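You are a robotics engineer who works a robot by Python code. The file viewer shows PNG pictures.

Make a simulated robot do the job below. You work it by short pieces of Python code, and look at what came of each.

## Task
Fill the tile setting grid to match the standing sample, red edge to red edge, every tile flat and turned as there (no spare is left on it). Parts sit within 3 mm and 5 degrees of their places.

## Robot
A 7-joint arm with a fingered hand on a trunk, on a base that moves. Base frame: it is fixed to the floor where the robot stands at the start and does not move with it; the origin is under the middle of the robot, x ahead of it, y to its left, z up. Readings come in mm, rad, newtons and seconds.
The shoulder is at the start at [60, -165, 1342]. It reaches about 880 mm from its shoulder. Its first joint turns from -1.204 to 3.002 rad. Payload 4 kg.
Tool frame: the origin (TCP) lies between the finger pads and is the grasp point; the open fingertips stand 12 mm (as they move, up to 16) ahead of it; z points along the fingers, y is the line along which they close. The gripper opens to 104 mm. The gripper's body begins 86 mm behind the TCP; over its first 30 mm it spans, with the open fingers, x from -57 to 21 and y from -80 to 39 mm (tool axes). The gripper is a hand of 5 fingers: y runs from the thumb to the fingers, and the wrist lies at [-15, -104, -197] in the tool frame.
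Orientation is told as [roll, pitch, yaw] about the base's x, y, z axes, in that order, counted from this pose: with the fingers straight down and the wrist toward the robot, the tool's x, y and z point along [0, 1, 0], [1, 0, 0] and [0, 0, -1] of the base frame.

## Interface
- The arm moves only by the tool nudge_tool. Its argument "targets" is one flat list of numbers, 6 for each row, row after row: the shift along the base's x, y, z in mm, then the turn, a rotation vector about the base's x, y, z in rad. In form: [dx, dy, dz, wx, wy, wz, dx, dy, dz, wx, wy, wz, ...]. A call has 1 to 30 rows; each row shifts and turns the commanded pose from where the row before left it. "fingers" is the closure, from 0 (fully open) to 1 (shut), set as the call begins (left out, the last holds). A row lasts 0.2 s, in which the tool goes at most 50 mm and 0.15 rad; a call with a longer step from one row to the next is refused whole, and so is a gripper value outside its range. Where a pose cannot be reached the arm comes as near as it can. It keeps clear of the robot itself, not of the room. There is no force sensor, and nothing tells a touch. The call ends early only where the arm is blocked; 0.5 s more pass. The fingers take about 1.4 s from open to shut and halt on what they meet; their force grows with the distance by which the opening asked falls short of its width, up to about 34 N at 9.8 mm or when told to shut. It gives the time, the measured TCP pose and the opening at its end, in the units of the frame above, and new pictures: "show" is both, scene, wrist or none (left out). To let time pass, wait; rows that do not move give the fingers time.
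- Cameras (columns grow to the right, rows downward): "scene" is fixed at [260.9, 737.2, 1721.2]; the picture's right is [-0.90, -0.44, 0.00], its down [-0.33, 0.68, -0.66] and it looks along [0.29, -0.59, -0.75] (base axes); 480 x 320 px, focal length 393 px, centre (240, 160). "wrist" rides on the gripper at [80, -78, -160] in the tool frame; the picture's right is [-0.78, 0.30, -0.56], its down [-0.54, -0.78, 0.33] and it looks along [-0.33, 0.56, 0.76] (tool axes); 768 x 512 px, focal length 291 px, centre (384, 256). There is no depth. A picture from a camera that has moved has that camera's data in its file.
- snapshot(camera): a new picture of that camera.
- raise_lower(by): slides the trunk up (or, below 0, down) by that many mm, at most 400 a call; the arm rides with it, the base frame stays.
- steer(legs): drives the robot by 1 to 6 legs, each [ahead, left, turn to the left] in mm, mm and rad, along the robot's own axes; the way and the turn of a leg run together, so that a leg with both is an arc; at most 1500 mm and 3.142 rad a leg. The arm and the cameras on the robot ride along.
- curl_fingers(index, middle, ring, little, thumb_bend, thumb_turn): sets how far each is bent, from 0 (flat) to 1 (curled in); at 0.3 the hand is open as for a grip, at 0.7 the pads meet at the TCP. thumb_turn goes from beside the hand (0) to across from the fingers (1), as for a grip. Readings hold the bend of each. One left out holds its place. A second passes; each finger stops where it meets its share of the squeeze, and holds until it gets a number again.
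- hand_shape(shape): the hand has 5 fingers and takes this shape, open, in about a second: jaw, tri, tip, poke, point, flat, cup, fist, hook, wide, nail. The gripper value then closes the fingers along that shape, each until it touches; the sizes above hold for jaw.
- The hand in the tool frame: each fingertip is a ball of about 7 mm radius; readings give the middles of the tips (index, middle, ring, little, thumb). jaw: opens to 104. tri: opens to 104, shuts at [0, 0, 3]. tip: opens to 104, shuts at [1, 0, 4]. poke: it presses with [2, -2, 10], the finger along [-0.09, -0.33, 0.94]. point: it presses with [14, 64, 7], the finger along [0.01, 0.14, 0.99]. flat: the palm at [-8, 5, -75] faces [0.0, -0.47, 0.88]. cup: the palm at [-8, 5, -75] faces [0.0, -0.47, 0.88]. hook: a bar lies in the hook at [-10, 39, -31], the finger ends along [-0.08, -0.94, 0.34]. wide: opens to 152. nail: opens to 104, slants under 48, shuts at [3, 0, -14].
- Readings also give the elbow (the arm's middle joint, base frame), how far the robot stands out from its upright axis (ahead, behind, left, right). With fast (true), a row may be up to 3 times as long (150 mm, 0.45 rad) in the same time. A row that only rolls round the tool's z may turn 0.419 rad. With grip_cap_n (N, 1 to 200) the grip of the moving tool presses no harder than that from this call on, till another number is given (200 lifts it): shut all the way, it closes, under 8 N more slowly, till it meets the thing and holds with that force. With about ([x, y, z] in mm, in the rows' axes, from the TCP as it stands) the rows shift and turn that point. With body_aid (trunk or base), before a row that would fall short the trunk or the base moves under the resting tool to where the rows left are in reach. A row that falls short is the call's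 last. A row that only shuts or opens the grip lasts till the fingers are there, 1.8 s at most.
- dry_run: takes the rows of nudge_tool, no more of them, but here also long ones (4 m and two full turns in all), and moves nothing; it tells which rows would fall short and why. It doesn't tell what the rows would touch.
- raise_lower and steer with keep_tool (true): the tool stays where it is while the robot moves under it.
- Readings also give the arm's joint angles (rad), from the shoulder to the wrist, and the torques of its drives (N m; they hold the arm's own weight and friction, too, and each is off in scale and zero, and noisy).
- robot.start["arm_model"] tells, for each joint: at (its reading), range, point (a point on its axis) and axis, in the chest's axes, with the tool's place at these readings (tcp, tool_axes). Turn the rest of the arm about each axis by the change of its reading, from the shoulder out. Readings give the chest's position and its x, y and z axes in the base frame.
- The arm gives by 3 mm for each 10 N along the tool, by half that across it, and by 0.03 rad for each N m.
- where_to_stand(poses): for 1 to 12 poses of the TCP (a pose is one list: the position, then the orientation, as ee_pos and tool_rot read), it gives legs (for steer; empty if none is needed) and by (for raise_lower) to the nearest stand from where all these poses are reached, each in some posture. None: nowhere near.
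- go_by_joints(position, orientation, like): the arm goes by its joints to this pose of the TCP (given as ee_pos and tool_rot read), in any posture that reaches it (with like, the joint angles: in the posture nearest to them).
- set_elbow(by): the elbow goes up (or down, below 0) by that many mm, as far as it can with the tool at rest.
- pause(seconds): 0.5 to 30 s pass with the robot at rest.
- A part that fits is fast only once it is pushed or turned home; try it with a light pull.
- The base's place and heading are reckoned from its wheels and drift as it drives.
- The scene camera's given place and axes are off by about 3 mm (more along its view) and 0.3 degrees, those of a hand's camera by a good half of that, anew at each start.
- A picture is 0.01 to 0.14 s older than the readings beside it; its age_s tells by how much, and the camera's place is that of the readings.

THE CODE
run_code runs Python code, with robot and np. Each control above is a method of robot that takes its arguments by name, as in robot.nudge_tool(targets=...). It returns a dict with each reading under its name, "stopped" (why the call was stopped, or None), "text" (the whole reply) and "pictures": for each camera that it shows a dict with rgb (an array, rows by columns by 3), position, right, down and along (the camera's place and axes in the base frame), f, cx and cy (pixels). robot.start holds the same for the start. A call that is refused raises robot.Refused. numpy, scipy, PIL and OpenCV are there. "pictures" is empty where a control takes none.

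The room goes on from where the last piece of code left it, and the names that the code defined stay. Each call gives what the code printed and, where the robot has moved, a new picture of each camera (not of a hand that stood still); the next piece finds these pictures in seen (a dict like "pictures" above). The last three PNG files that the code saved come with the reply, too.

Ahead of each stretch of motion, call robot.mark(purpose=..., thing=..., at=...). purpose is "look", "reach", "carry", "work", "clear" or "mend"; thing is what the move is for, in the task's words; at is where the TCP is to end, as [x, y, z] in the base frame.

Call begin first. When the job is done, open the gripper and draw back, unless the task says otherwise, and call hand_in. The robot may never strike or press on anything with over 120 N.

Request:
begin()

```text
The code runs in /workdir/runs/start0.
time: 0.0
ee_pos: [241.0, 199.6, 980.6]
tool_rot: [-0.001, -0.002, 0.0]
width: 103.6
shape: jaw
bend: [0.3, 0.3, 0.3, 0.3, 0.3, 0.97]
fingertips: [[6.4, 58.1, 2.9], [-11.3, 58.7, 4.3], [-27.9, 59.0, -0.4], [-43.3, 57.3, -19.0], [-0.2, -58.0, 1.9]]
joint angles: [0.129, -0.168, -1.401, 1.99, -0.593, -1.988, 1.108]
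joint torques: [4.4, -9.16, 0.42, 5.21, -0.63, 0.28, -0.09]
elbow: [107.7, -87.2, 1012.2]
trunk travel left (down, up): [-837.0, 73.0]
robot x, y, heading: [0.2, -0.4, 0.0]
stands out: [317.0, 240.0, 240.0, 240.0]
chest position: [1.5, -0.6, 1341.6]
chest axes: [[1.0, 0.0, -0.0007], [0.0, 1.0, 0.0001], [0.0007, -0.0001, 1.0]]
at 0 s; pictures: scene, wrist
```

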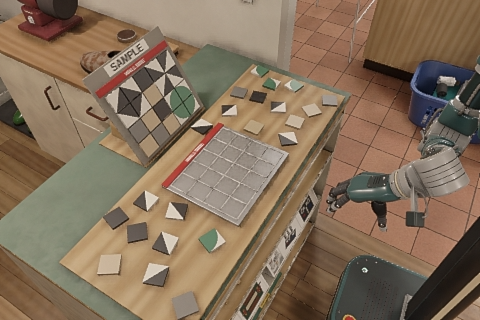

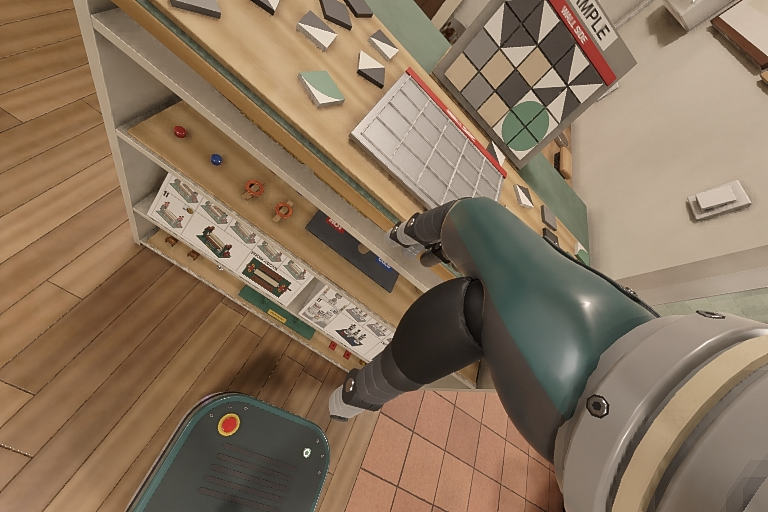

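```python
import numpy as np, cv2
from PIL import Image
S=robot.start
print(S.keys())
for k,v in S['pictures'].items():
    print(k,{a:(b if a!='rgb' else b.shape) for a,b in v.items()})
print(S['arm_model'])
def save(img,name,scale=1,crop=None):
    im=Image.fromarray(img)
    if crop: im=im.crop(crop)
    im=im.resize((int(im.width*scale),int(im.height*scale)),Image.LANCZOS)
    im.save(name)
sc=S['pictures']['scene']; wr=S['pictures']['wrist']
save(sc['rgb'],'a.png',4,(50,20,360,320))
save(wr['rgb'],'b.png',4,(280,0,640,280))
```

```text
dict_keys(['stopped', 'text', 'time', 'ee_pos', 'tool_rot', 'width', 'shape', 'bend', 'fingertips', 'joint angles', 'joint torques', 'elbow', 'trunk travel left (down, up)', 'robot x, y, heading', 'stands out', 'chest position', 'chest axes', 'pictures', 'arm_model'])
scene {'position': array([ 260.9,  737.2, 1721.2]), 'right': array([-0.8973, -0.4415,  0.    ]), 'down': array([-0.3325,  0.6758, -0.6578]), 'along': array([ 0.2904, -0.5902, -0.7532]), 'f': 393.4, 'cx': 240.0, 'cy': 160.0, 'age_s': 0.085, 'rgb': (320, 480, 3)}
wrist {'position': array([ 162.9,  278.6, 1140.3]), 'right': array([ 0.2961, -0.7755,  0.5577]), 'down': array([-0.7767, -0.5353, -0.332 ]), 'along': array([ 0.556 , -0.3348, -0.7608]), 'f': 291.3, 'cx': 384.0, 'cy': 256.0, 'age_s': 0.065, 'rgb': (512, 768, 3)}
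{'at': [0.12915, -0.1679, -1.4015, 1.99037, -0.59359, -1.98706, 1.10881], 'range': [[-1.15192, 2.96706], [-0.40143, 2.56563], [-2.56563, 2.56563], [0.03491, 2.51327], [-2.86234, 2.86234], [-2.00713, 2.00713], [-3.00197, 3.00197]], 'point': [[59.1, -94.8, 0.0], [59.1, -164.8, 0.0], [72.1, -147.8, -99.8], [105.4, -88.6, -328.7], [117.2, 6.2, -287.0], [134.9, 184.6, -163.5], [168.0, 184.5, -207.4]], 'axis': [[0.0, -1.0, 0.0001], [-0.9916, 0.0, -0.1295], [0.1277, 0.167, -0.9777], [0.981, -0.1662, 0.0998], [0.0811, 0.8195, 0.5673], [0.7148, -0.4445, 0.5399], [0.6025, -0.0006, -0.7981]], 'slides': [False, False, False, False, False, False, False], 'tcp': [239.5, 199.4, -360.7], 'tool_axes': [[-0.0007, 1.0, -0.0013], [1.0, 0.0007, 0.0009], [0.0009, -0.0013, -1.0]]}
at 0 s; pictures: a.png, b.png
```

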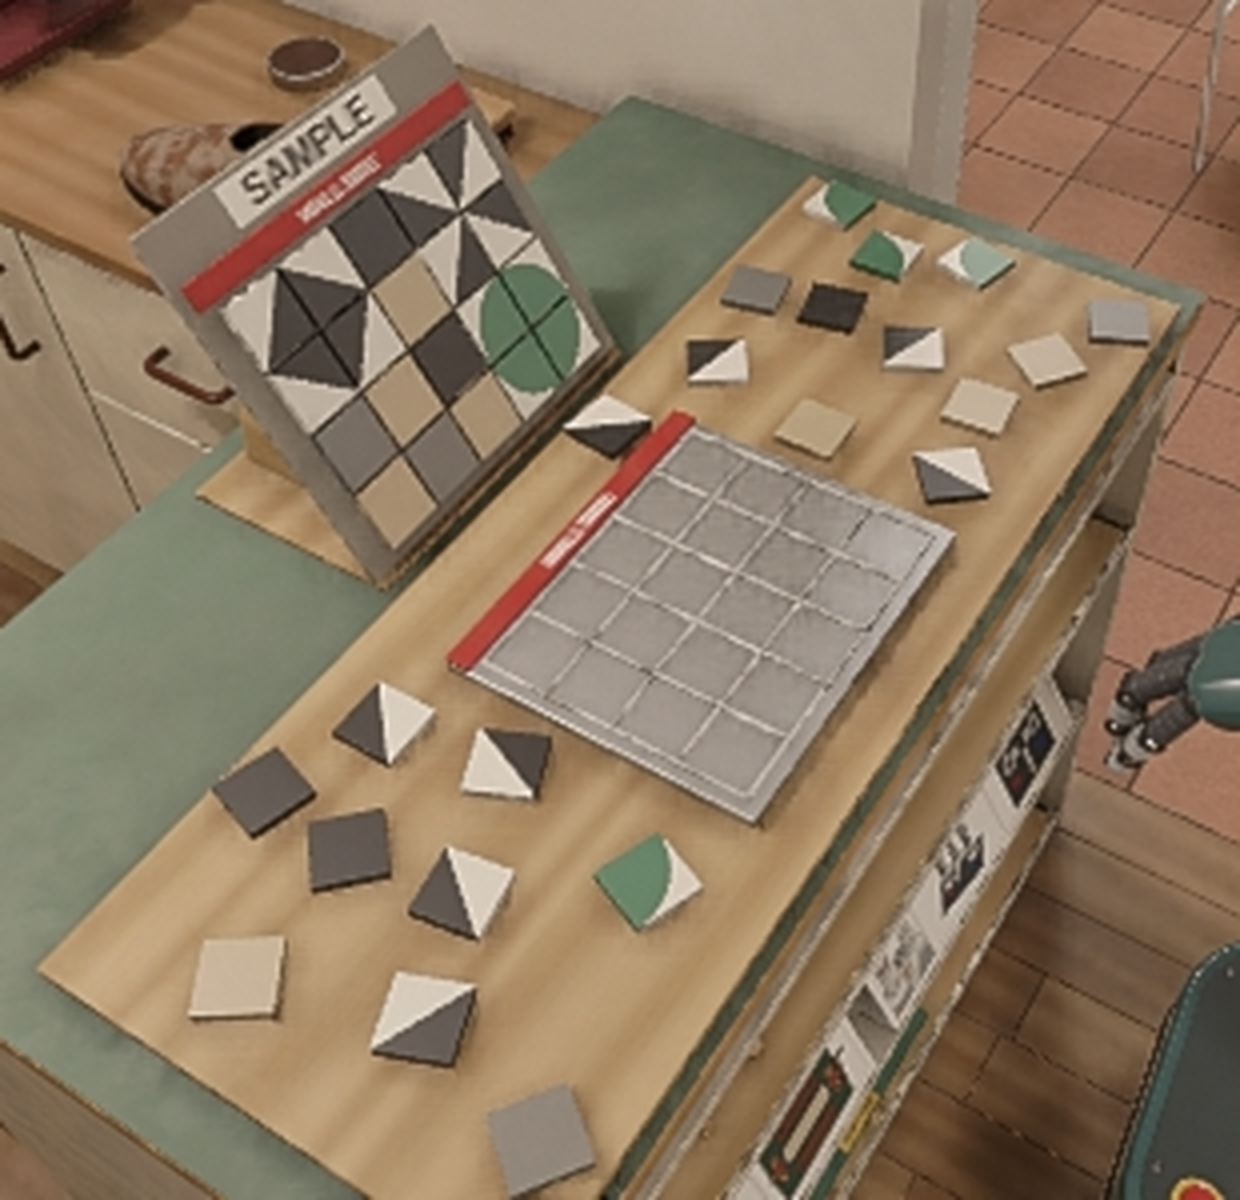

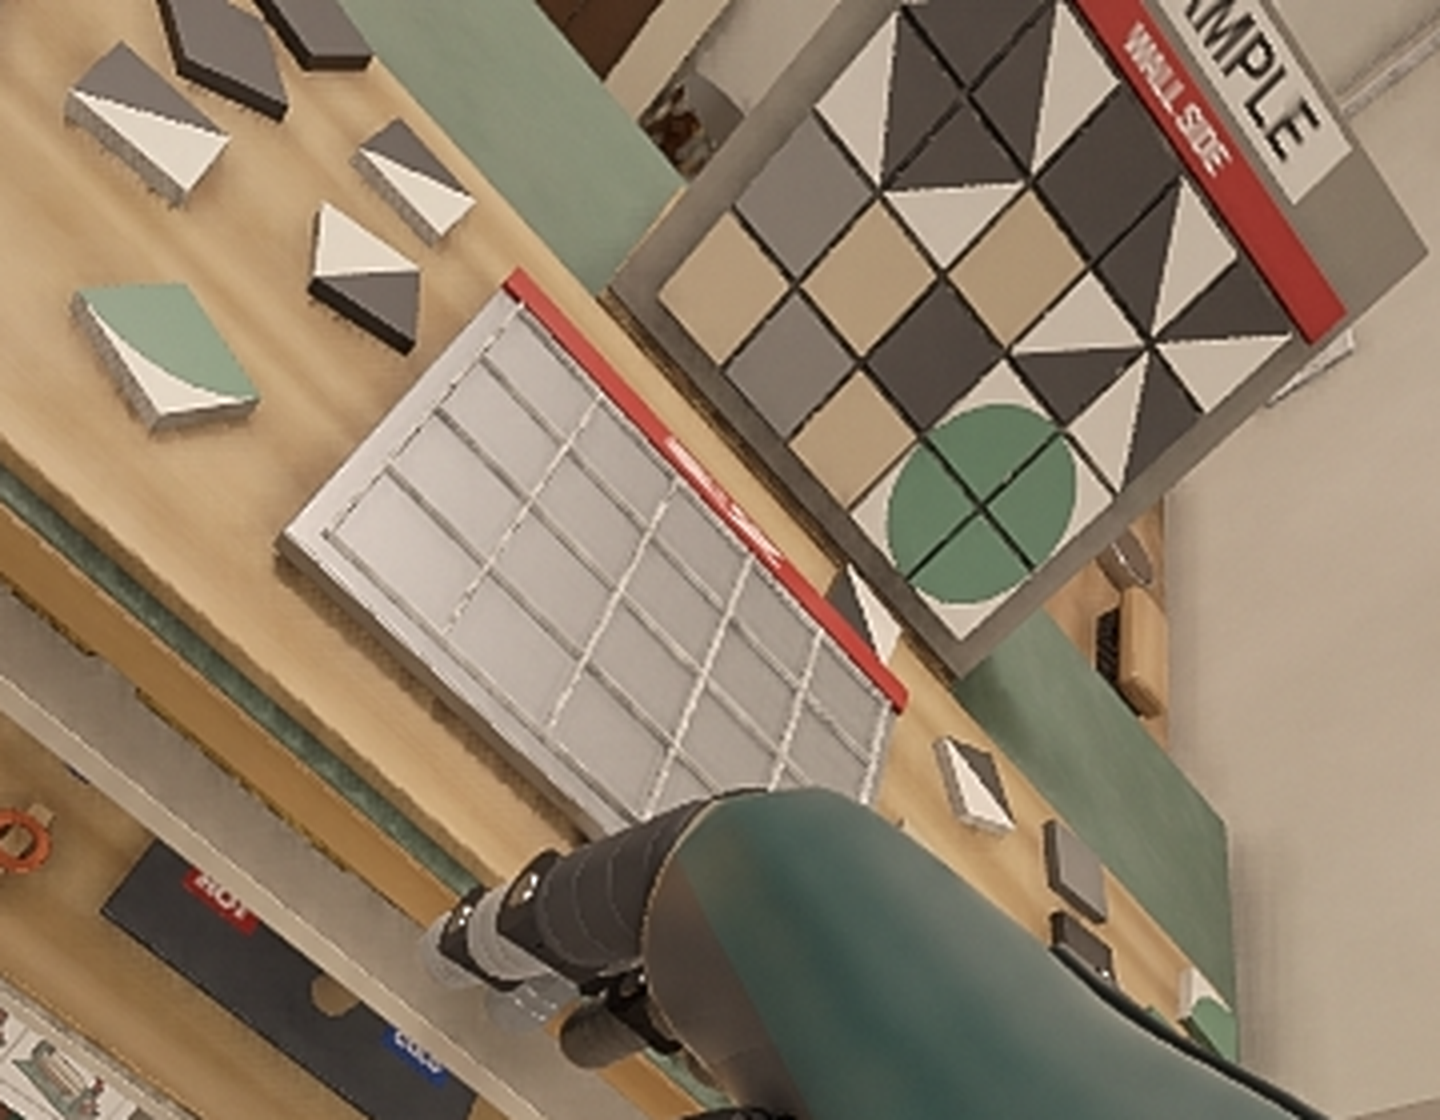

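```python
def avg_snap(cam,n=6):
    ims=[];p=None
    for i in range(n):
        r=robot.snapshot(camera=cam); p=r['pictures'][cam]; ims.append(p['rgb'].astype(np.float32))
    q=dict(p); q['rgb']=np.clip(np.mean(ims,0),0,255).astype(np.uint8); q['std']=np.std(ims,0).mean()
    return q,r
sc0,r=avg_snap('scene'); print(sc0['std'], r['text'])
wr0,r=avg_snap('wrist'); print(wr0['std'])
def ray(c,u,v):
    d=c['along']+c['right']*(u-c['cx'])/c['f']+c['down']*(v-c['cy'])/c['f']
    return d/np.linalg.norm(d)
def proj(c,P):
    P=np.asarray(P,float); d=P-c['position']
    z=d@c['along']
    return np.stack([c['cx']+c['f']*(d@c['right'])/z, c['cy']+c['f']*(d@c['down'])/z],-1)
def onz(c,u,v,z):
    d=ray(c,u,v); return c['position']+d*(z-c['position'][2])/d[2]
def tri(obs):
    A=np.zeros((3,3));b=np.zeros(3)
    for c,u,v in obs:
        d=ray(c,u,v);M=np.eye(3)-np.outer(d,d);A+=M;b+=M@c['position']
    P=np.linalg.solve(A,b)
    return P,[np.round(proj(c,P)-[u,v],1) for c,u,v in obs]
s=lambda x,y:(sc0,50+x/4,20+y/4)
w=lambda x,y:(wr0,280+x/4,y/4)
for n,a,b in [('grid near-left',(757,818),(285,530)),('red left far',(449,661),(518,268)),('red right far',(680,411),(908,692)),('green c1',(640,928),(76,290)),('green c2',(701,881),(160,415)),('green c3',(658,834),(257,398)),('green c4',(597,878),(184,283)),('sample BL',(391,548),(660,295)),('sample BR',(602,345),(962,640)),('sample TR',(468,118),(1290,338)),('circle c',(531,328),(981,512)),('diamond c',(320,330),(968,90))]:
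    P,e=tri([s(*a),w(*b)]); print(n,P.round(1),e)
```

```text
0.6631855 taken
3.2238703
grid near-left [493.  269.5 877. ] [array([0. , 0.6]), array([ 1.1, -0.1])]
red left far [734.  249.9 878.8] [array([ 0. , -0.2]), array([-0.3, -0. ])]
red right far [707.7 -30.  880.8] [array([-0.1,  0.3]), array([0.5, 0.1])]
green c1 [523.9 364.4 871.7] [array([0. , 0.2]), array([ 0.3, -0. ])]
green c2 [505.3 321.3 870.8] [array([0.1, 0.7]), array([ 1.3, -0.1])]
green c3 [545.7 302.4 870.4] [array([0. , 0.2]), array([ 0.3, -0. ])]
green c4 [565.  344.6 871.1] [array([-0. , -0.5]), array([-1.,  0.])]
sample BL [829.6 181.1 876.4] [array([ 0. , -0.2]), array([-0.3, -0. ])]
sample BR [801.8 -72.6 878.6] [array([-0.1,  0.2]), array([0.3, 0.1])]
sample TR [ 909.   -84.8 1051.6] [array([-0. ,  0.1]), array([0.1, 0. ])]
circle c [836.7 -29.3 917.3] [array([0., 0.]), array([-0., -0.])]
diamond c [ 897.8  126.5 1011.8] [array([ 0., -0.]), array([-0.1, -0. ])]
at 0 s; pictures: none, as the robot has not moved
```

```python
def ortho(c,z,x0,x1,y0,y1,ppm=2,interp=cv2.INTER_CUBIC):
    # picture: up = +x, left = +y
    H=int((x1-x0)*ppm);W=int((y1-y0)*ppm)
    X=x1-(np.arange(H)+.5)/ppm;Y=y1-(np.arange(W)+.5)/ppm
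    YY,XX=np.meshgrid(Y,X)
    P=np.stack([XX,YY,np.full_like(XX,z)],-1)
    uv=proj(c,P).astype(np.float32)-0.5
    return cv2.remap(c['rgb'],uv[...,0],uv[...,1],interp)
def gridlines(im,x0,x1,y0,y1,ppm,step=50):
    im=im.copy()
    for x in np.arange(np.ceil(x0/step)*step,x1,step):
        r=int((x1-x)*ppm); cv2.line(im,(0,r),(12,r),(0,0,255),1); cv2.putText(im,str(int(x)),(14,r+4),0,0.4,(0,0,255),1)
    for y in np.arange(np.ceil(y0/step)*step,y1,step):
        c=int((y1-y)*ppm); cv2.line(im,(c,0),(c,12),(0,0,255),1); cv2.putText(im,str(int(y)),(c-12,24),0,0.4,(0,0,255),1)
    return im
B=(400,860,-450,620)
o=ortho(sc0,871,*B,ppm=1.6); Image.fromarray(gridlines(o,*B,1.6)).save('a.png')
o=ortho(wr0,871,*B,ppm=1.6); Image.fromarray(gridlines(o,*B,1.6)).save('b.png')
BL=np.array([829.6,181.1,876.4]);BR=np.array([801.8,-72.6,878.6]);TR=np.array([909,-84.8,1051.6])
def planeview(c,O,U,V,u0,u1,v0,v1,ppm=2):
    H=int((v1-v0)*ppm);W=int((u1-u0)*ppm)
    uu,vv=np.meshgrid(u0+(np.arange(W)+.5)/ppm,v1-(np.arange(H)+.5)/ppm)
    P=O+uu[...,None]*U+vv[...,None]*V
    uv=proj(c,P).astype(np.float32)-0.5
    return cv2.remap(c['rgb'],uv[...,0],uv[...,1],cv2.INTER_CUBIC)
U=(BR-BL);print(np.linalg.norm(U));U/=np.linalg.norm(U);V=TR-BR;print(np.linalg.norm(V));V/=np.linalg.norm(V)
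Image.fromarray(np.hstack([planeview(c,BL,U,V,-25,280,-25,290,2.5) for c in (sc0,wr0)])).save('c.png')
```

```text
255.22807447457657
203.88643898013416
at 0 s; pictures: a.png, b.png, c.png
```

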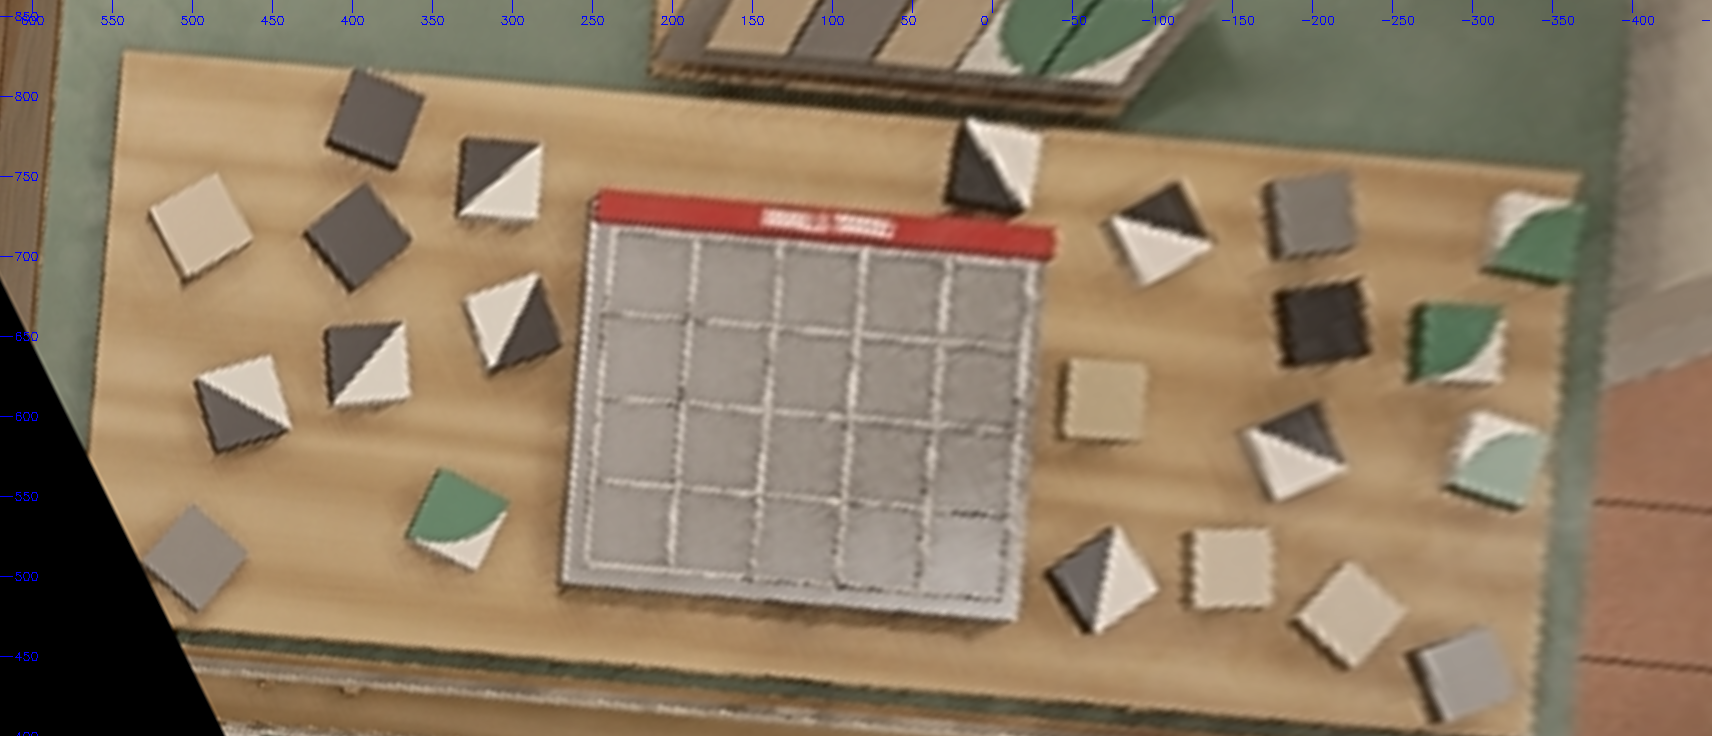

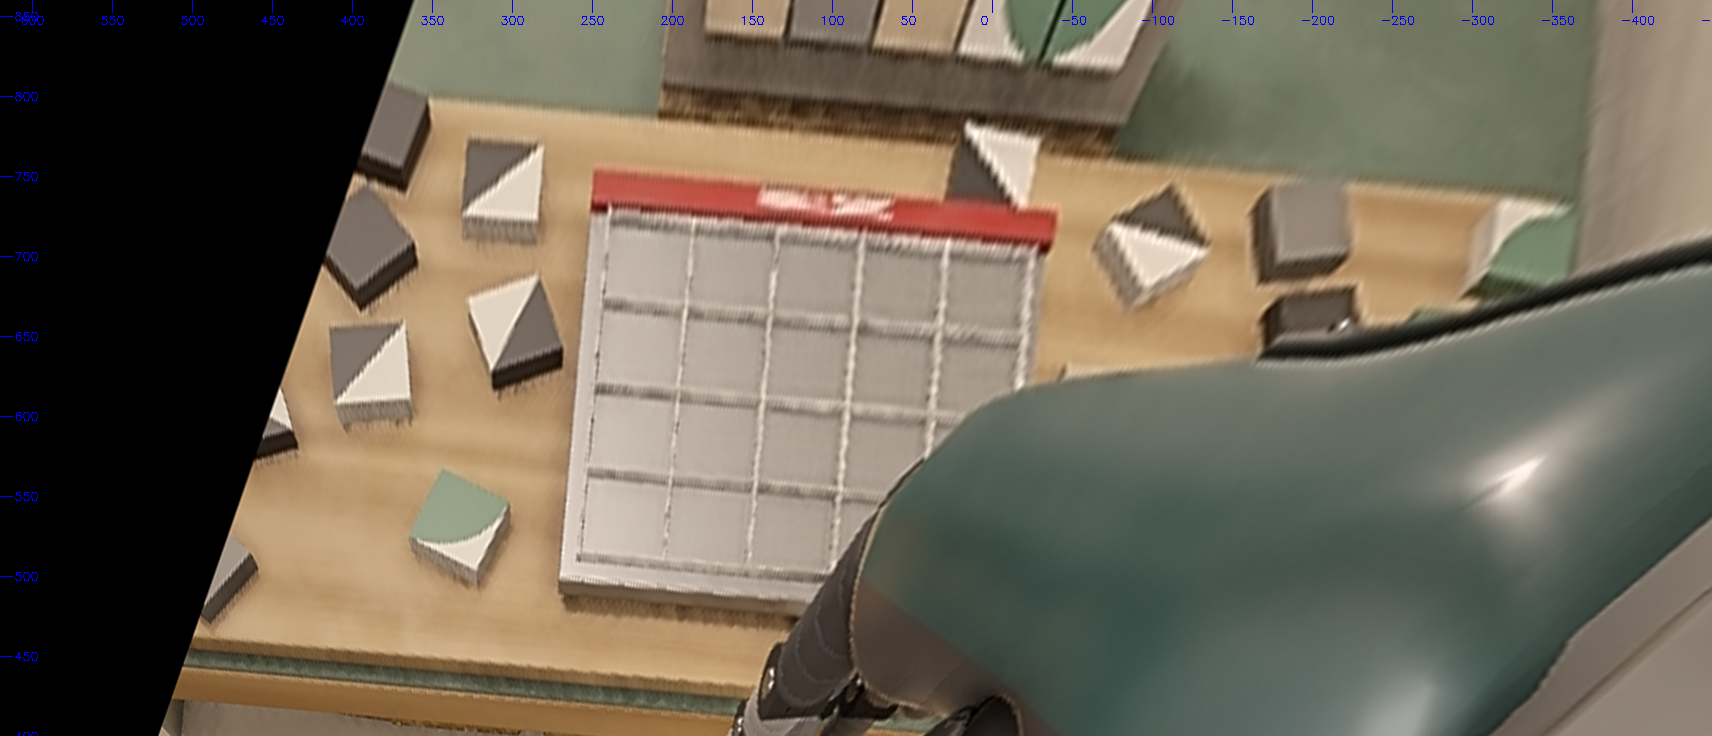

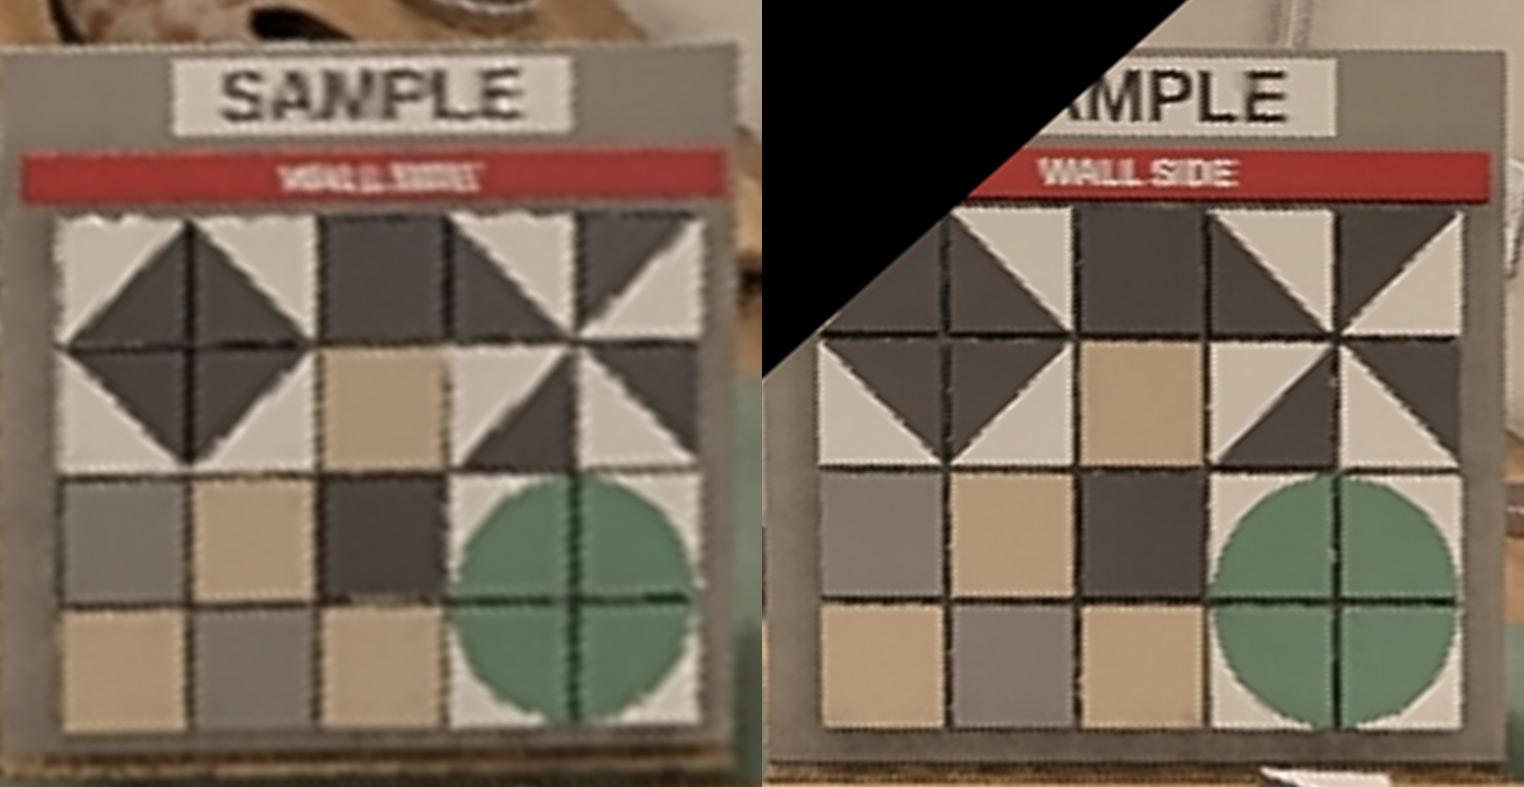

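```python
from scipy.spatial.transform import Rotation as Rot
from scipy.optimize import least_squares
AM=S['arm_model']
q0=np.array(AM['at']);PT=np.array(AM['point']);AX=np.array(AM['axis']);AX/=np.linalg.norm(AX,axis=1)[:,None]
RNG=np.array(AM['range'])
T0=np.array(AM['tcp']);R0m=np.array(AM['tool_axes']).T
R0=np.array([[0,1,0],[1,0,0],[0,0,-1]],float).T
def rotm(a,t):
    K=np.array([[0,-a[2],a[1]],[a[2],0,-a[0]],[-a[1],a[0],0]]);return np.eye(3)+np.sin(t)*K+(1-np.cos(t))*K@K
def fk(q,full=False):
    R=np.eye(3);t=np.zeros(3);ps=[];ax=[]
    for i in range(7):
        ps.append(R@PT[i]+t);ax.append(R@AX[i])
        Ri=rotm(AX[i],q[i]-q0[i]); t=R@(PT[i]-Ri@PT[i])+t; R=R@Ri
    p=R@T0+t;Rt=R@R0m
    return (p,Rt,np.array(ps),np.array(ax)) if full else (p,Rt)
def Rtool(rpy): return Rot.from_euler('xyz',rpy).as_matrix()@R0
def ik(p,R,qi,iters=60):
    q=qi.copy();mid=RNG.mean(1);half=(RNG[:,1]-RNG[:,0])/2
    for k in range(iters):
        pc,Rc,ps,ax=fk(q,True)
        e=np.r_[(p-pc)/300,Rot.from_matrix(R@Rc.T).as_rotvec()]
        J=np.vstack([np.cross(ax,pc-ps).T/300,ax.T])
        Ji=J.T@np.linalg.inv(J@J.T+1e-3*np.eye(6))
        g=-((q-mid)/half)**5/half*0.3
        dq=Ji@e+((np.eye(7)-np.linalg.pinv(J)@J)@g if k<iters-8 else 0)
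        dq*=min(1,0.3/np.abs(dq).max()) if np.abs(dq).max()>0 else 1
        q=np.clip(q+dq,RNG[:,0]+.01,RNG[:,1]-.01)
    pc,Rc,ps,ax=fk(q,True)
    err=np.linalg.norm(p-pc)+300*np.linalg.norm(Rot.from_matrix(R@Rc.T).as_rotvec())
    return q,err,ps
px=lambda u,v:np.array([860-v/1.6,620-u/1.6])
tiles0={'H1':(502,181),'H2':(512,322),'H3':(368,364),'H4':(243,404),'H5':(995,166),'H6':(1161,233),'H7':(1295,451),'H8':(1104,580),
'G1':(459,519),'G2':(1537,238),'G3':(1460,342),'G4':(1498,460),'D1':(376,118),'D2':(358,236),'D3':(1323,322),
'B1':(201,227),'B2':(1105,400),'B3':(1232,568),'B4':(1351,615),'Y1':(196,558),'Y2':(1312,213),'Y3':(1465,674)}
tiles0={k:px(*v) for k,v in tiles0.items()}
for k,v in tiles0.items():
    uv=proj(sc0,[*v,871]); u,vv=int(uv[0]),int(uv[1])
    print(k,v.round(0),sc0['rgb'][vv-1:vv+2,u-1:u+2].reshape(-1,3).mean(0).round())
import time
t=time.time()
for base,dz in [((110,250),0),((110,250),-120)]:
    ch=np.array([base[0],base[1],1342+dz])
    print(base,dz)
    for n,xy in [('c00',(686,213)),('c04',(668,4)),('c30',(528,227)),('c34',(510,18))]+[(k,tiles0[k]) for k in ['D1','B1','Y1','H4','H5','G2','G4','Y3','H8']]:
        out=''
        for sgn in (-1,1):
            q=np.array([0.5,0.5,-0.5,1.2,0,-0.8,0.]);q,e,_=ik(np.array([*xy,875])-ch,Rtool([0,0,0]),q0.copy())
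            o=''
            for yaw in range(0,181,15):
                q,e,_=ik(np.array([*xy,875])-ch,Rtool([0,0,sgn*np.radians(yaw)]),q,30); o+='#' if e<2 else '.'
            out+= o[::-1]+'|' if sgn<0 else o[1:]
        print(n.ljust(4),out)
print(time.time()-t)
```

```text
H1 [747. 306.] [190. 180. 167.]
H2 [659. 300.] [204. 193. 179.]
H3 [632. 390.] [176. 165. 153.]
H4 [608. 468.] [168. 158. 146.]
H5 [756.  -2.] [128. 118. 108.]
H6 [ 714. -106.] [203. 190. 177.]
H7 [ 578. -189.] [175. 164. 153.]
H8 [498. -70.] [156. 146. 137.]
G1 [536. 333.] [104. 133. 105.]
G2 [ 711. -341.] [ 87. 114.  87.]
G3 [ 646. -292.] [ 83. 113.  86.]
G4 [ 572. -316.] [153. 164. 147.]
D1 [786. 385.] [101.  91.  84.]
D2 [712. 396.] [99. 90. 83.]
D3 [ 659. -207.] [59. 52. 46.]
B1 [718. 494.] [200. 180. 155.]
B2 [610. -71.] [181. 159. 125.]
B3 [ 505. -150.] [194. 177. 155.]
B4 [ 476. -224.] [195. 178. 157.]
Y1 [511. 498.] [145. 134. 122.]
Y2 [ 727. -200.] [125. 115. 104.]
Y3 [ 439. -296.] [160. 151. 143.]
(110, 250) 0
c00  ....#########|#########...
c04  .############|#########...
c30  ......#######|############
c34  ...##########|############
D1   ...........##|###.........
B1   .............|####........
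Y1   ..........###|##########..
H4   ..........###|########....
H5   .....########|####........
G2   .............|............
G4   ..###########|###.........
Y3   .##########.#|############
H8   ......#######|############
(110, 250) -120
c00  ....#########|############
c04  ...##########|############
c30  ........#####|############
c34  ......#..####|############
D1   ..........###|#####.......
B1   ...........##|######......
Y1   ...........##|###########.
H4   .........####|##########..
H5   ....#########|######......
G2   .....########|#...........
G4   .....########|##..........
Y3   .############|############
H8   .....########|###########.
25.31132459640503
at 0 s; pictures: none, as the robot has not moved
```

```python
save(sc0['rgb'],'a.png',5,(190,80,440,320))
save(wr0['rgb'],'b.png',2.6,(60,0,500,512))
```

```text
at 0 s; pictures: a.png, b.png
```

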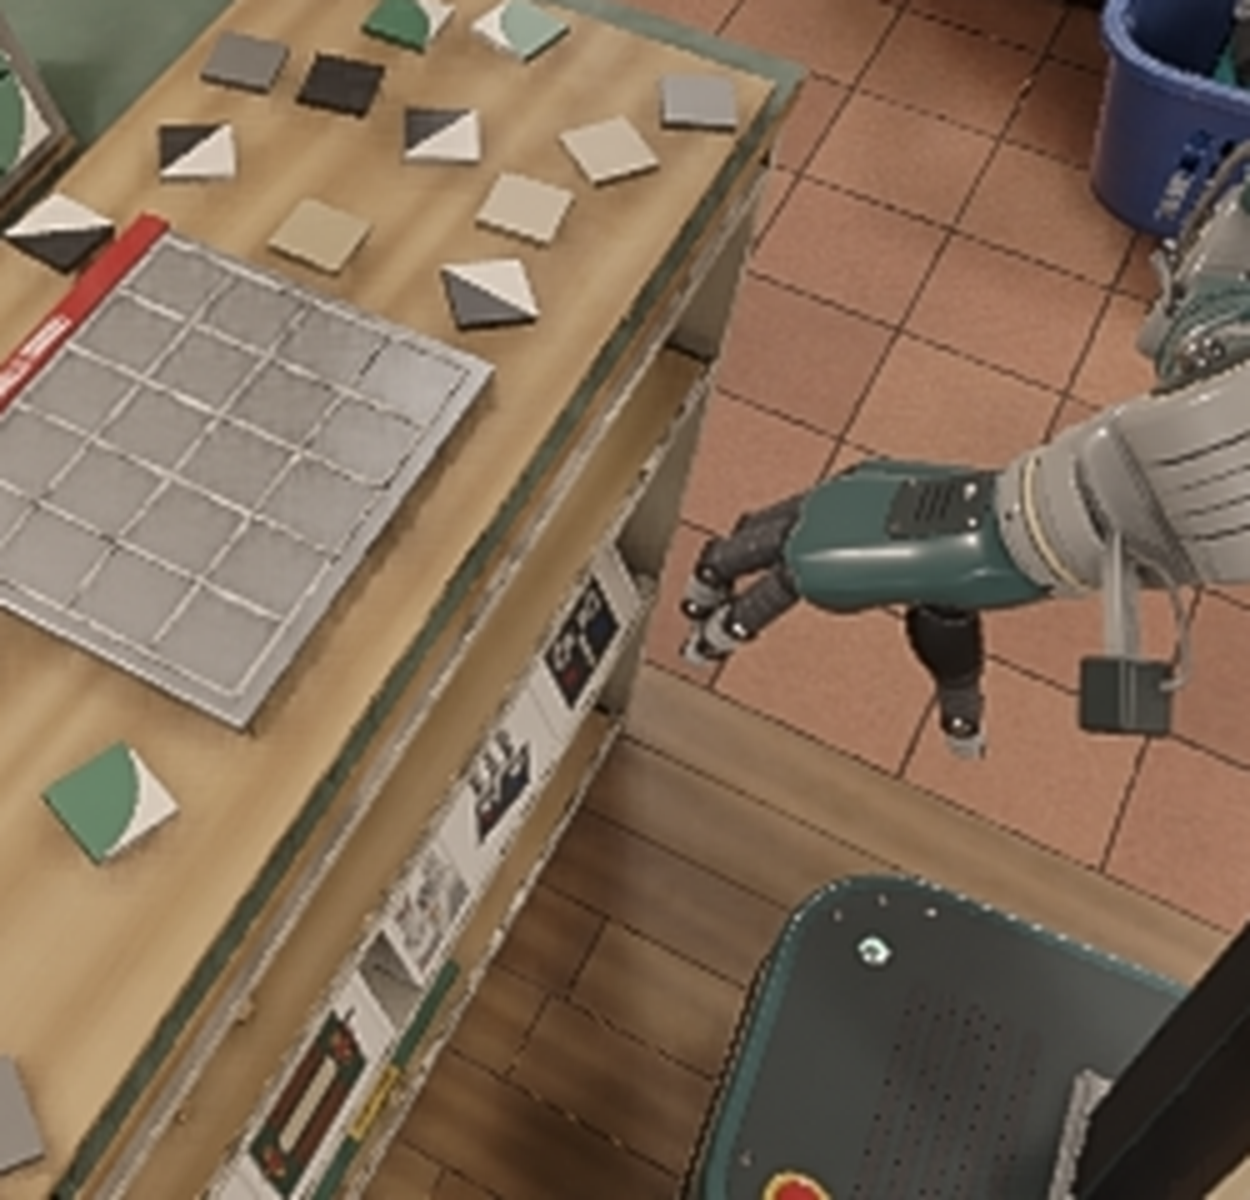

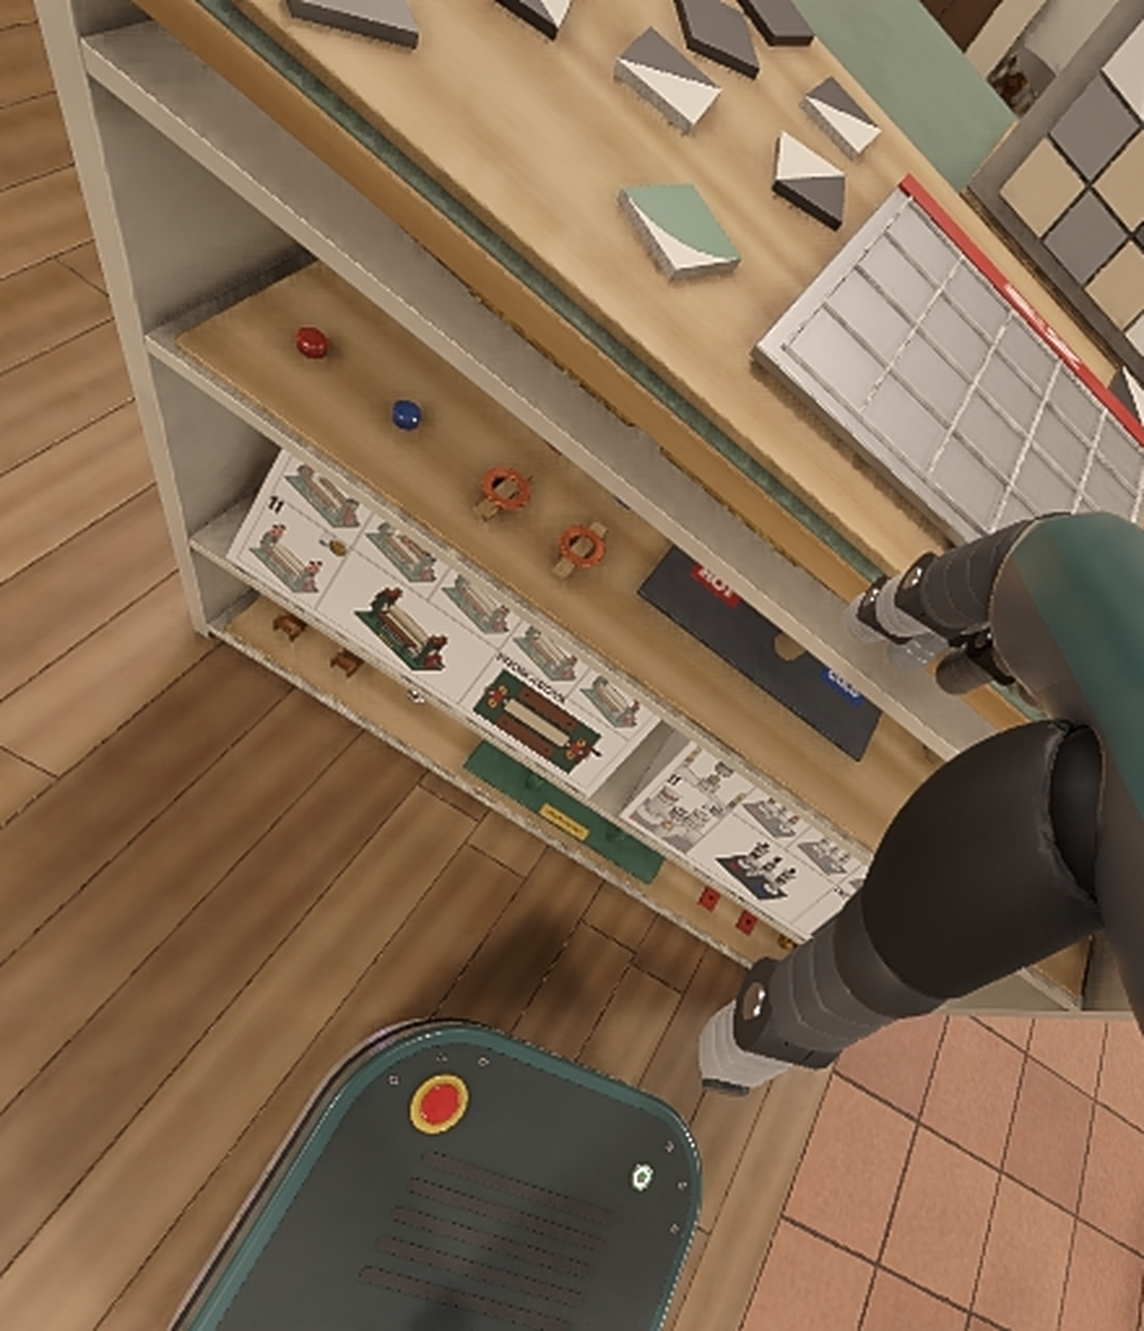

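```python
for u,v in [(205,635),(470,795),(740,962)]:
    print('floor edge',onz(wr0,60+u/2.6,v/2.6,0).round())
for u,v in [(620,730),(420,1060)]:
    print('floor edge sc',onz(sc0,190+u/5,80+v/5,0).round())
for u,v in [(800,75),(75,1190)]:
    print('top edge sc',onz(sc0,190+u/5,80+v/5,855).round())
for u,v in [(180,5),(870,585)]:
    print('top edge wr',onz(wr0,60+u/2.6,v/2.6,855).round())
save(wr0['rgb'],'a.png',10,(290,40,420,160))
save(wr0['rgb'],'b.png',10,(340,60,470,190))
```

```text
floor edge [480. 597.   0.]
floor edge [453. 232.   0.]
floor edge [ 413. -240.    0.]
floor edge sc [ 392. -379.    0.]
floor edge sc [440.  27.   0.]
top edge sc [ 388. -372.  855.]
top edge sc [462. 499. 855.]
top edge wr [453. 520. 855.]
top edge wr [426. 155. 855.]
at 0 s; pictures: a.png, b.png
```

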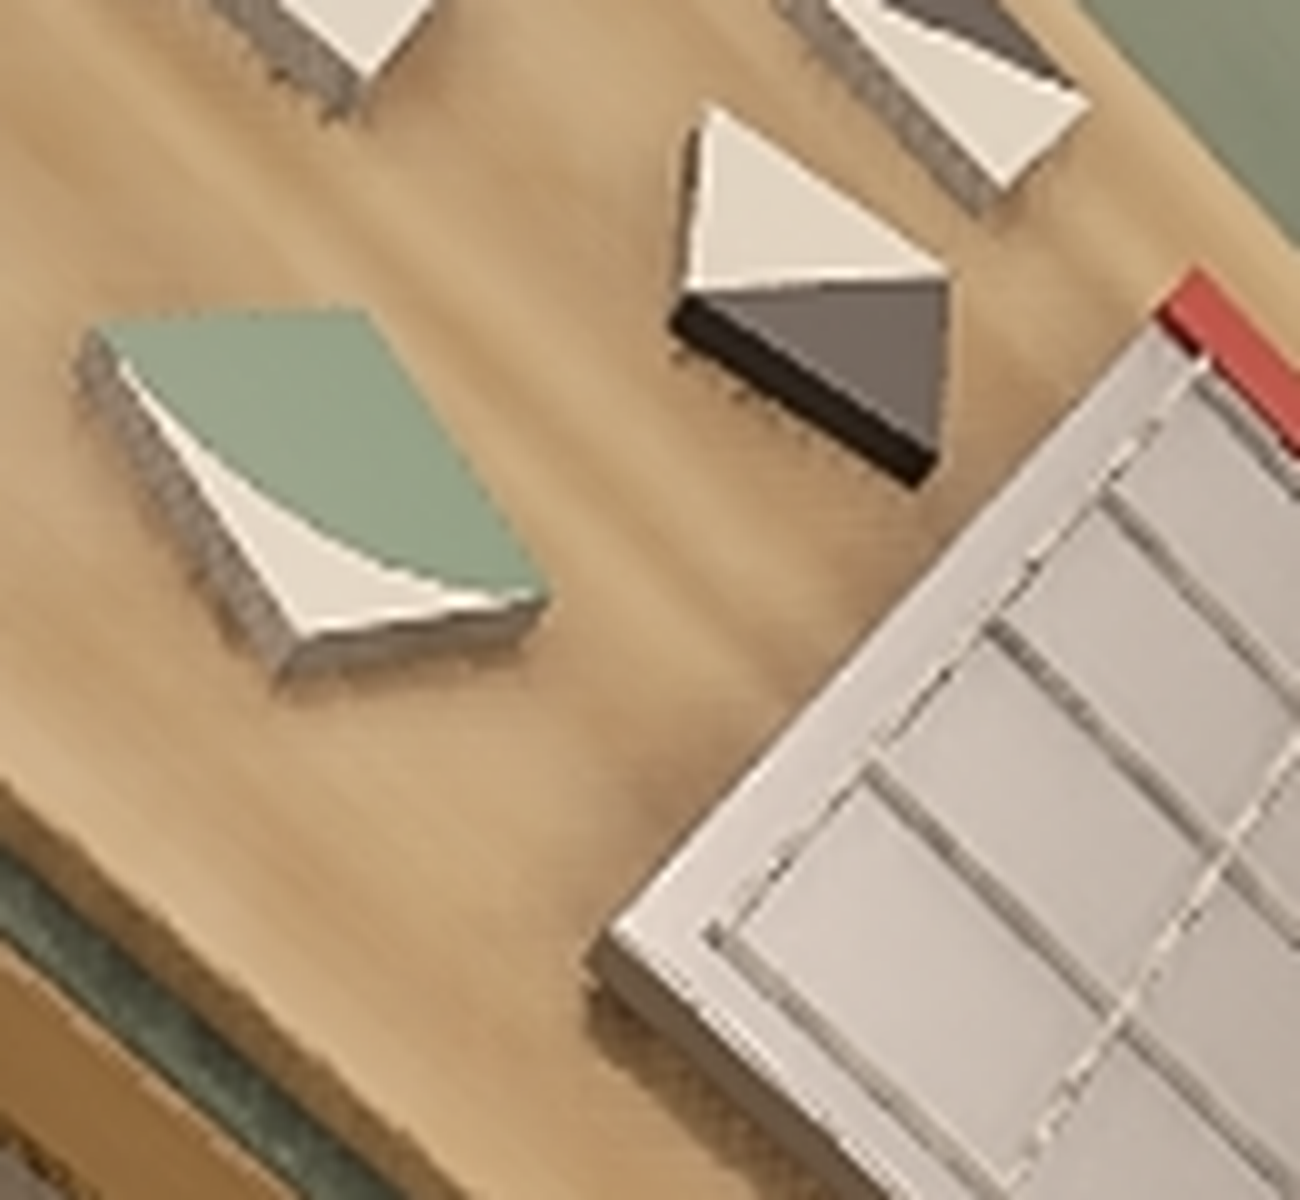

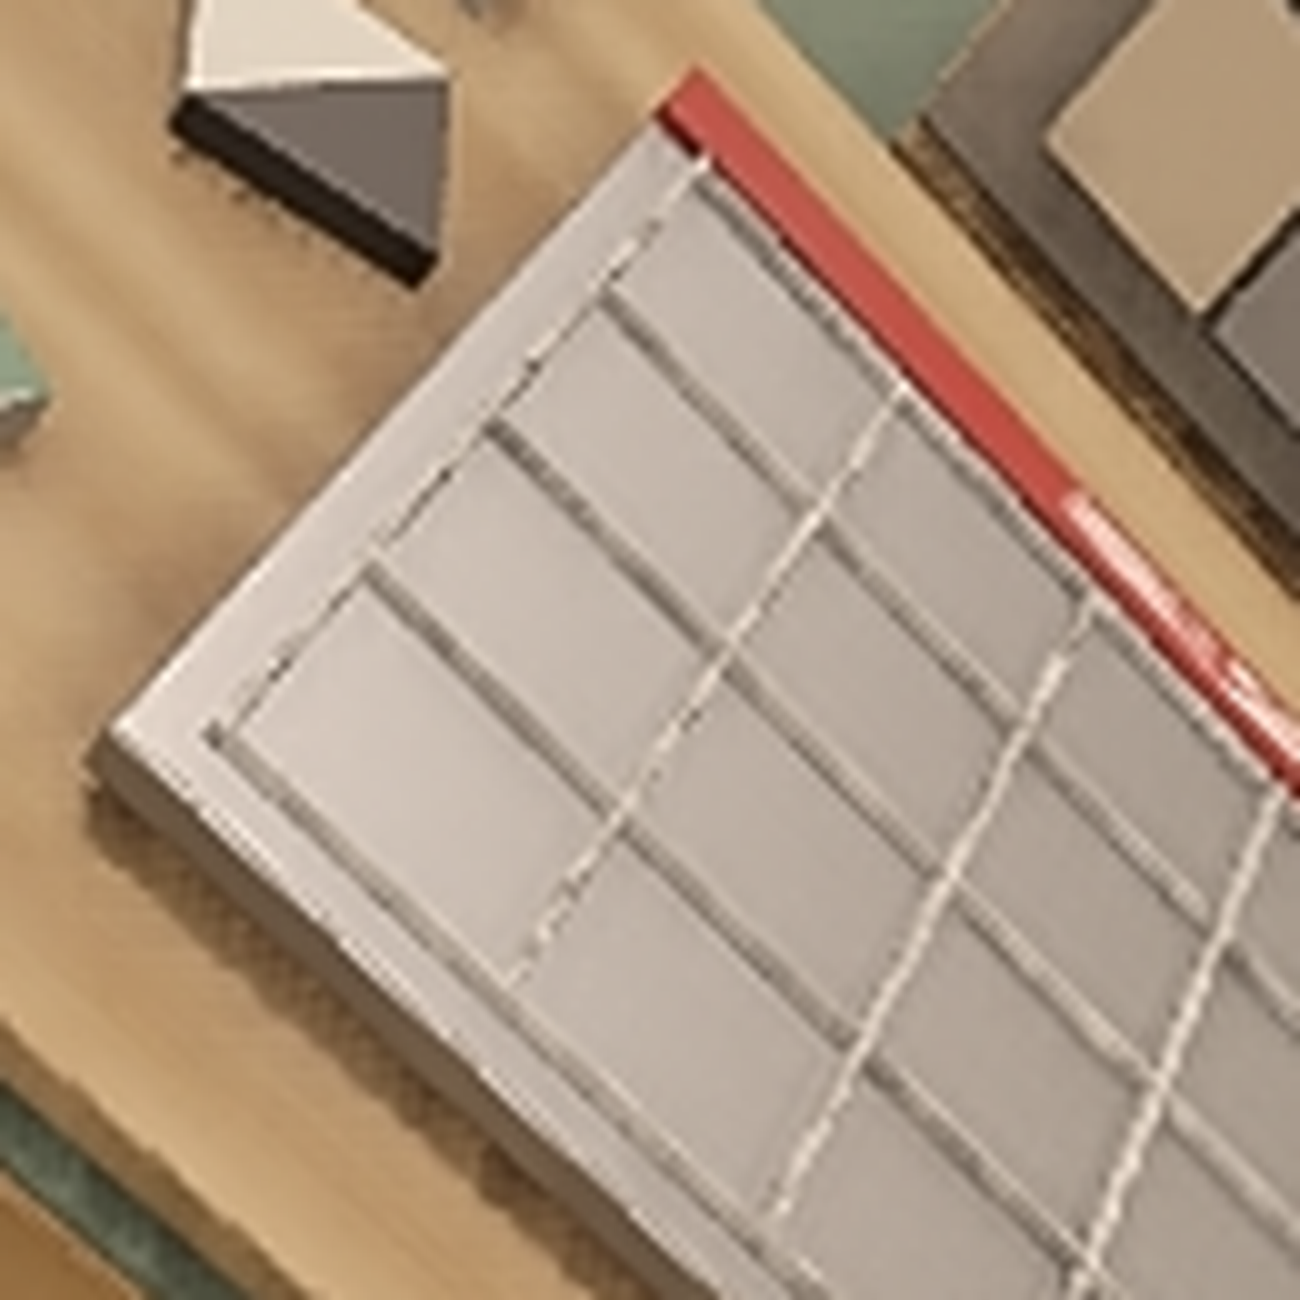

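```python
from scipy.ndimage import map_coordinates, gaussian_filter1d
def samp(c,P):
    uv=proj(c,P)-0.5
    img=c.get('_f')
    if img is None: img=c['_f']=c['rgb'].astype(np.float32)
    sh=uv.shape[:-1]
    m=uv.reshape(-1,2).astype(np.float32)
    out=np.stack([map_coordinates(img[...,k],[m[:,1],m[:,0]],order=1,mode='nearest') for k in range(3)],-1)
    return out.reshape(*sh,3)
def Rz(a): return np.array([[np.cos(a),-np.sin(a),0],[np.sin(a),np.cos(a),0],[0,0,1]])
def edge_pts(c,ctr,R,size,rng=3.0,n=22,step=0.1,thr=3.0,sig=0.35):
    # returns list of (edge index, 3D point on tile plane, strength)
    res=[]
    s=np.arange(-rng-1,rng+1+1e-6,step)
    t=np.linspace(-size/2+3,size/2-3,n)
    for e,(nx,ny) in enumerate([(1,0),(0,1),(-1,0),(0,-1)]):
        N=R@np.array([nx,ny,0.]);T=R@np.array([-ny,nx,0.])
        tt=t[:,None]+np.array([-.7,0,.7])[None]
        P=ctr+N*(size/2+s[None,None,:,None])+T*tt[:,:,None,None]
        col=samp(c,P).mean(1)
        g=np.linalg.norm(gaussian_filter1d(col,sig/step,axis=1,order=1),axis=2)/step
        for i in range(n):
            gi=g[i];m=(np.abs(s)<=rng)
            pk=[j for j in range(1,len(s)-1) if m[j] and gi[j]>=gi[j-1] and gi[j]>gi[j+1] and gi[j]>thr]
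            if not pk: continue
            mx=max(gi[j] for j in pk)
            j=[j for j in pk if gi[j]>0.5*mx][0]
            a,b=j,j
            while a>0 and gi[a-1]>0.6*gi[j] and gi[a-1]<=gi[j]*1.05:a-=1
            while b<len(s)-1 and gi[b+1]>0.6*gi[j] and gi[b+1]<=gi[j]*1.05:b+=1
            wv=gi[a:b+1]-0.6*gi[j]; sj=(s[a:b+1]*wv).sum()/wv.sum()
            res.append((e,ctr+N*(size/2+sj)+T*t[i],gi[j]))
    return res
EN=np.array([(1,0),(0,1),(-1,0),(0,-1)],float)
def fit_flat(c,x,y,yaw,z,size=48,free=False,rngs=(4,2.5,1.5),fs=0.3,sig=0.35,thr=3.0):
    p=np.array([x,y,yaw,size],float)
    for rng in rngs:
        pts=edge_pts(c,np.array([p[0],p[1],z]),Rz(p[2]),p[3],rng,sig=sig,thr=thr)
        E=np.array([a[0] for a in pts]);P=np.array([a[1] for a in pts])
        def f(v):
            L=(P[:,:2]-v[:2])@Rz(v[2])[:2,:2]
            return (L*EN[E]).sum(1)-(v[3] if free else size)/2
        p=least_squares(f,p,loss='cauchy',f_scale=fs*(2 if rng>2 else 1)).x
        if not free:p[3]=size
    r=f(p)
    return p,[int(((np.abs(r)<2*fs)&(E==e)).sum()) for e in range(4)],np.median(np.abs(r))
yaw0={'H1':-3,'H2':20,'H3':5,'H4':17,'H5':-10,'H6':28,'H7':25,'H8':40,'G1':-25,'G2':-8,'G3':0,'G4':-16,'D1':-22,'D2':40,'D3':8,'B1':30,'B2':-2,'B3':0,'B4':-42,'Y1':-42,'Y2':8,'Y3':22}
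TP={}
o=ortho(sc0,871,*B,ppm=1.6).copy()
for k,v in tiles0.items():
    p,n,r=fit_flat(sc0,*v,np.radians(yaw0[k]),871,47.5,free=True,rngs=(5,3,3),fs=0.6,sig=0.8,thr=1.5)
    TP[k]=p; print(k,p[:2].round(1),np.degrees(p[2]).round(1),p[3].round(1),n,r.round(2))
    cs=p[:2]+(np.array([[1,1],[1,-1],[-1,-1],[-1,1]])*p[3]/2)@Rz(p[2])[:2,:2].T
    cv2.polylines(o,[np.int32(np.stack([(620-cs[:,1])*1.6,(860-cs[:,0])*1.6],1)*16)],True,(255,0,0),1,cv2.LINE_AA,4)
    cv2.putText(o,k,(int((620-p[1])*1.6)-10,int((860-p[0])*1.6)+5),0,0.5,(0,0,255),1)
Image.fromarray(o).save('a.png')
for k in ['G1','H1','H2','H3']:
    p,n,r=fit_flat(wr0,*TP[k][:3],871,47.5,free=True,rngs=(5,3,3),fs=0.5,sig=0.8,thr=1.5);print(k,p[:2].round(1),np.degrees(p[2]).round(1),p[3].round(1),n,r.round(2))
```

```text
H1 [748.5 308.1] -3.4 49.5 [21, 13, 17, 15] 0.93
H2 [658.2 298.1] 18.0 49.1 [19, 22, 11, 17] 0.68
H3 [633.2 389.2] 4.9 47.9 [20, 19, 22, 21] 0.32
H4 [608.7 467.4] 16.0 47.6 [21, 21, 19, 22] 0.33
H5 [ 7.58e+02 -6.00e-01] -11.7 51.0 [16, 19, 16, 8] 0.95
H6 [ 714.2 -106.5] 27.9 48.0 [18, 22, 15, 21] 0.28
H7 [ 578.1 -190.4] 23.4 47.8 [20, 15, 19, 18] 0.27
H8 [497.  -71.7] 34.8 47.5 [14, 16, 22, 17] 0.56
G1 [535.8 332.6] -26.7 47.7 [22, 21, 15, 17] 0.29
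G2 [ 712.7 -342. ] -11.1 48.0 [16, 17, 20, 20] 0.41
G3 [ 646.4 -293.4] -2.7 47.4 [22, 21, 15, 12] 0.55
G4 [ 573.2 -318.4] -18.9 48.9 [20, 18, 21, 19] 0.43
D1 [787.  384.8] -21.1 48.1 [22, 22, 22, 22] 0.37
D2 [712.9 394.6] 39.8 48.4 [22, 22, 21, 20] 0.54
D3 [ 657.7 -210.2] 8.4 48.3 [21, 21, 22, 15] 0.47
B1 [719.7 494.1] 29.6 48.2 [22, 22, 22, 22] 0.36
B2 [610.1 -71. ] -4.5 48.0 [22, 22, 21, 21] 0.34
B3 [ 504.9 -150.7] 1.3 48.3 [22, 21, 22, 19] 0.44
B4 [ 475.8 -224.9] -42.5 48.8 [22, 22, 21, 21] 0.38
Y1 [512.1 497.6] -40.5 47.8 [22, 21, 22, 22] 0.23
Y2 [ 727.2 -202.6] 8.0 47.6 [19, 18, 20, 20] 0.63
Y3 [ 438.  -297.5] 19.0 46.6 [22, 16, 21, 17] 0.39
G1 [535.6 333.1] -26.6 47.9 [21, 22, 18, 20] 0.21
H1 [747.5 306. ] -5.0 47.9 [20, 21, 21, 22] 0.19
H2 [658.2 298.2] 18.0 48.0 [21, 22, 20, 20] 0.21
H3 [633. 389.] 4.0 47.8 [21, 20, 21, 21] 0.13
at 0 s; pictures: a.png
```

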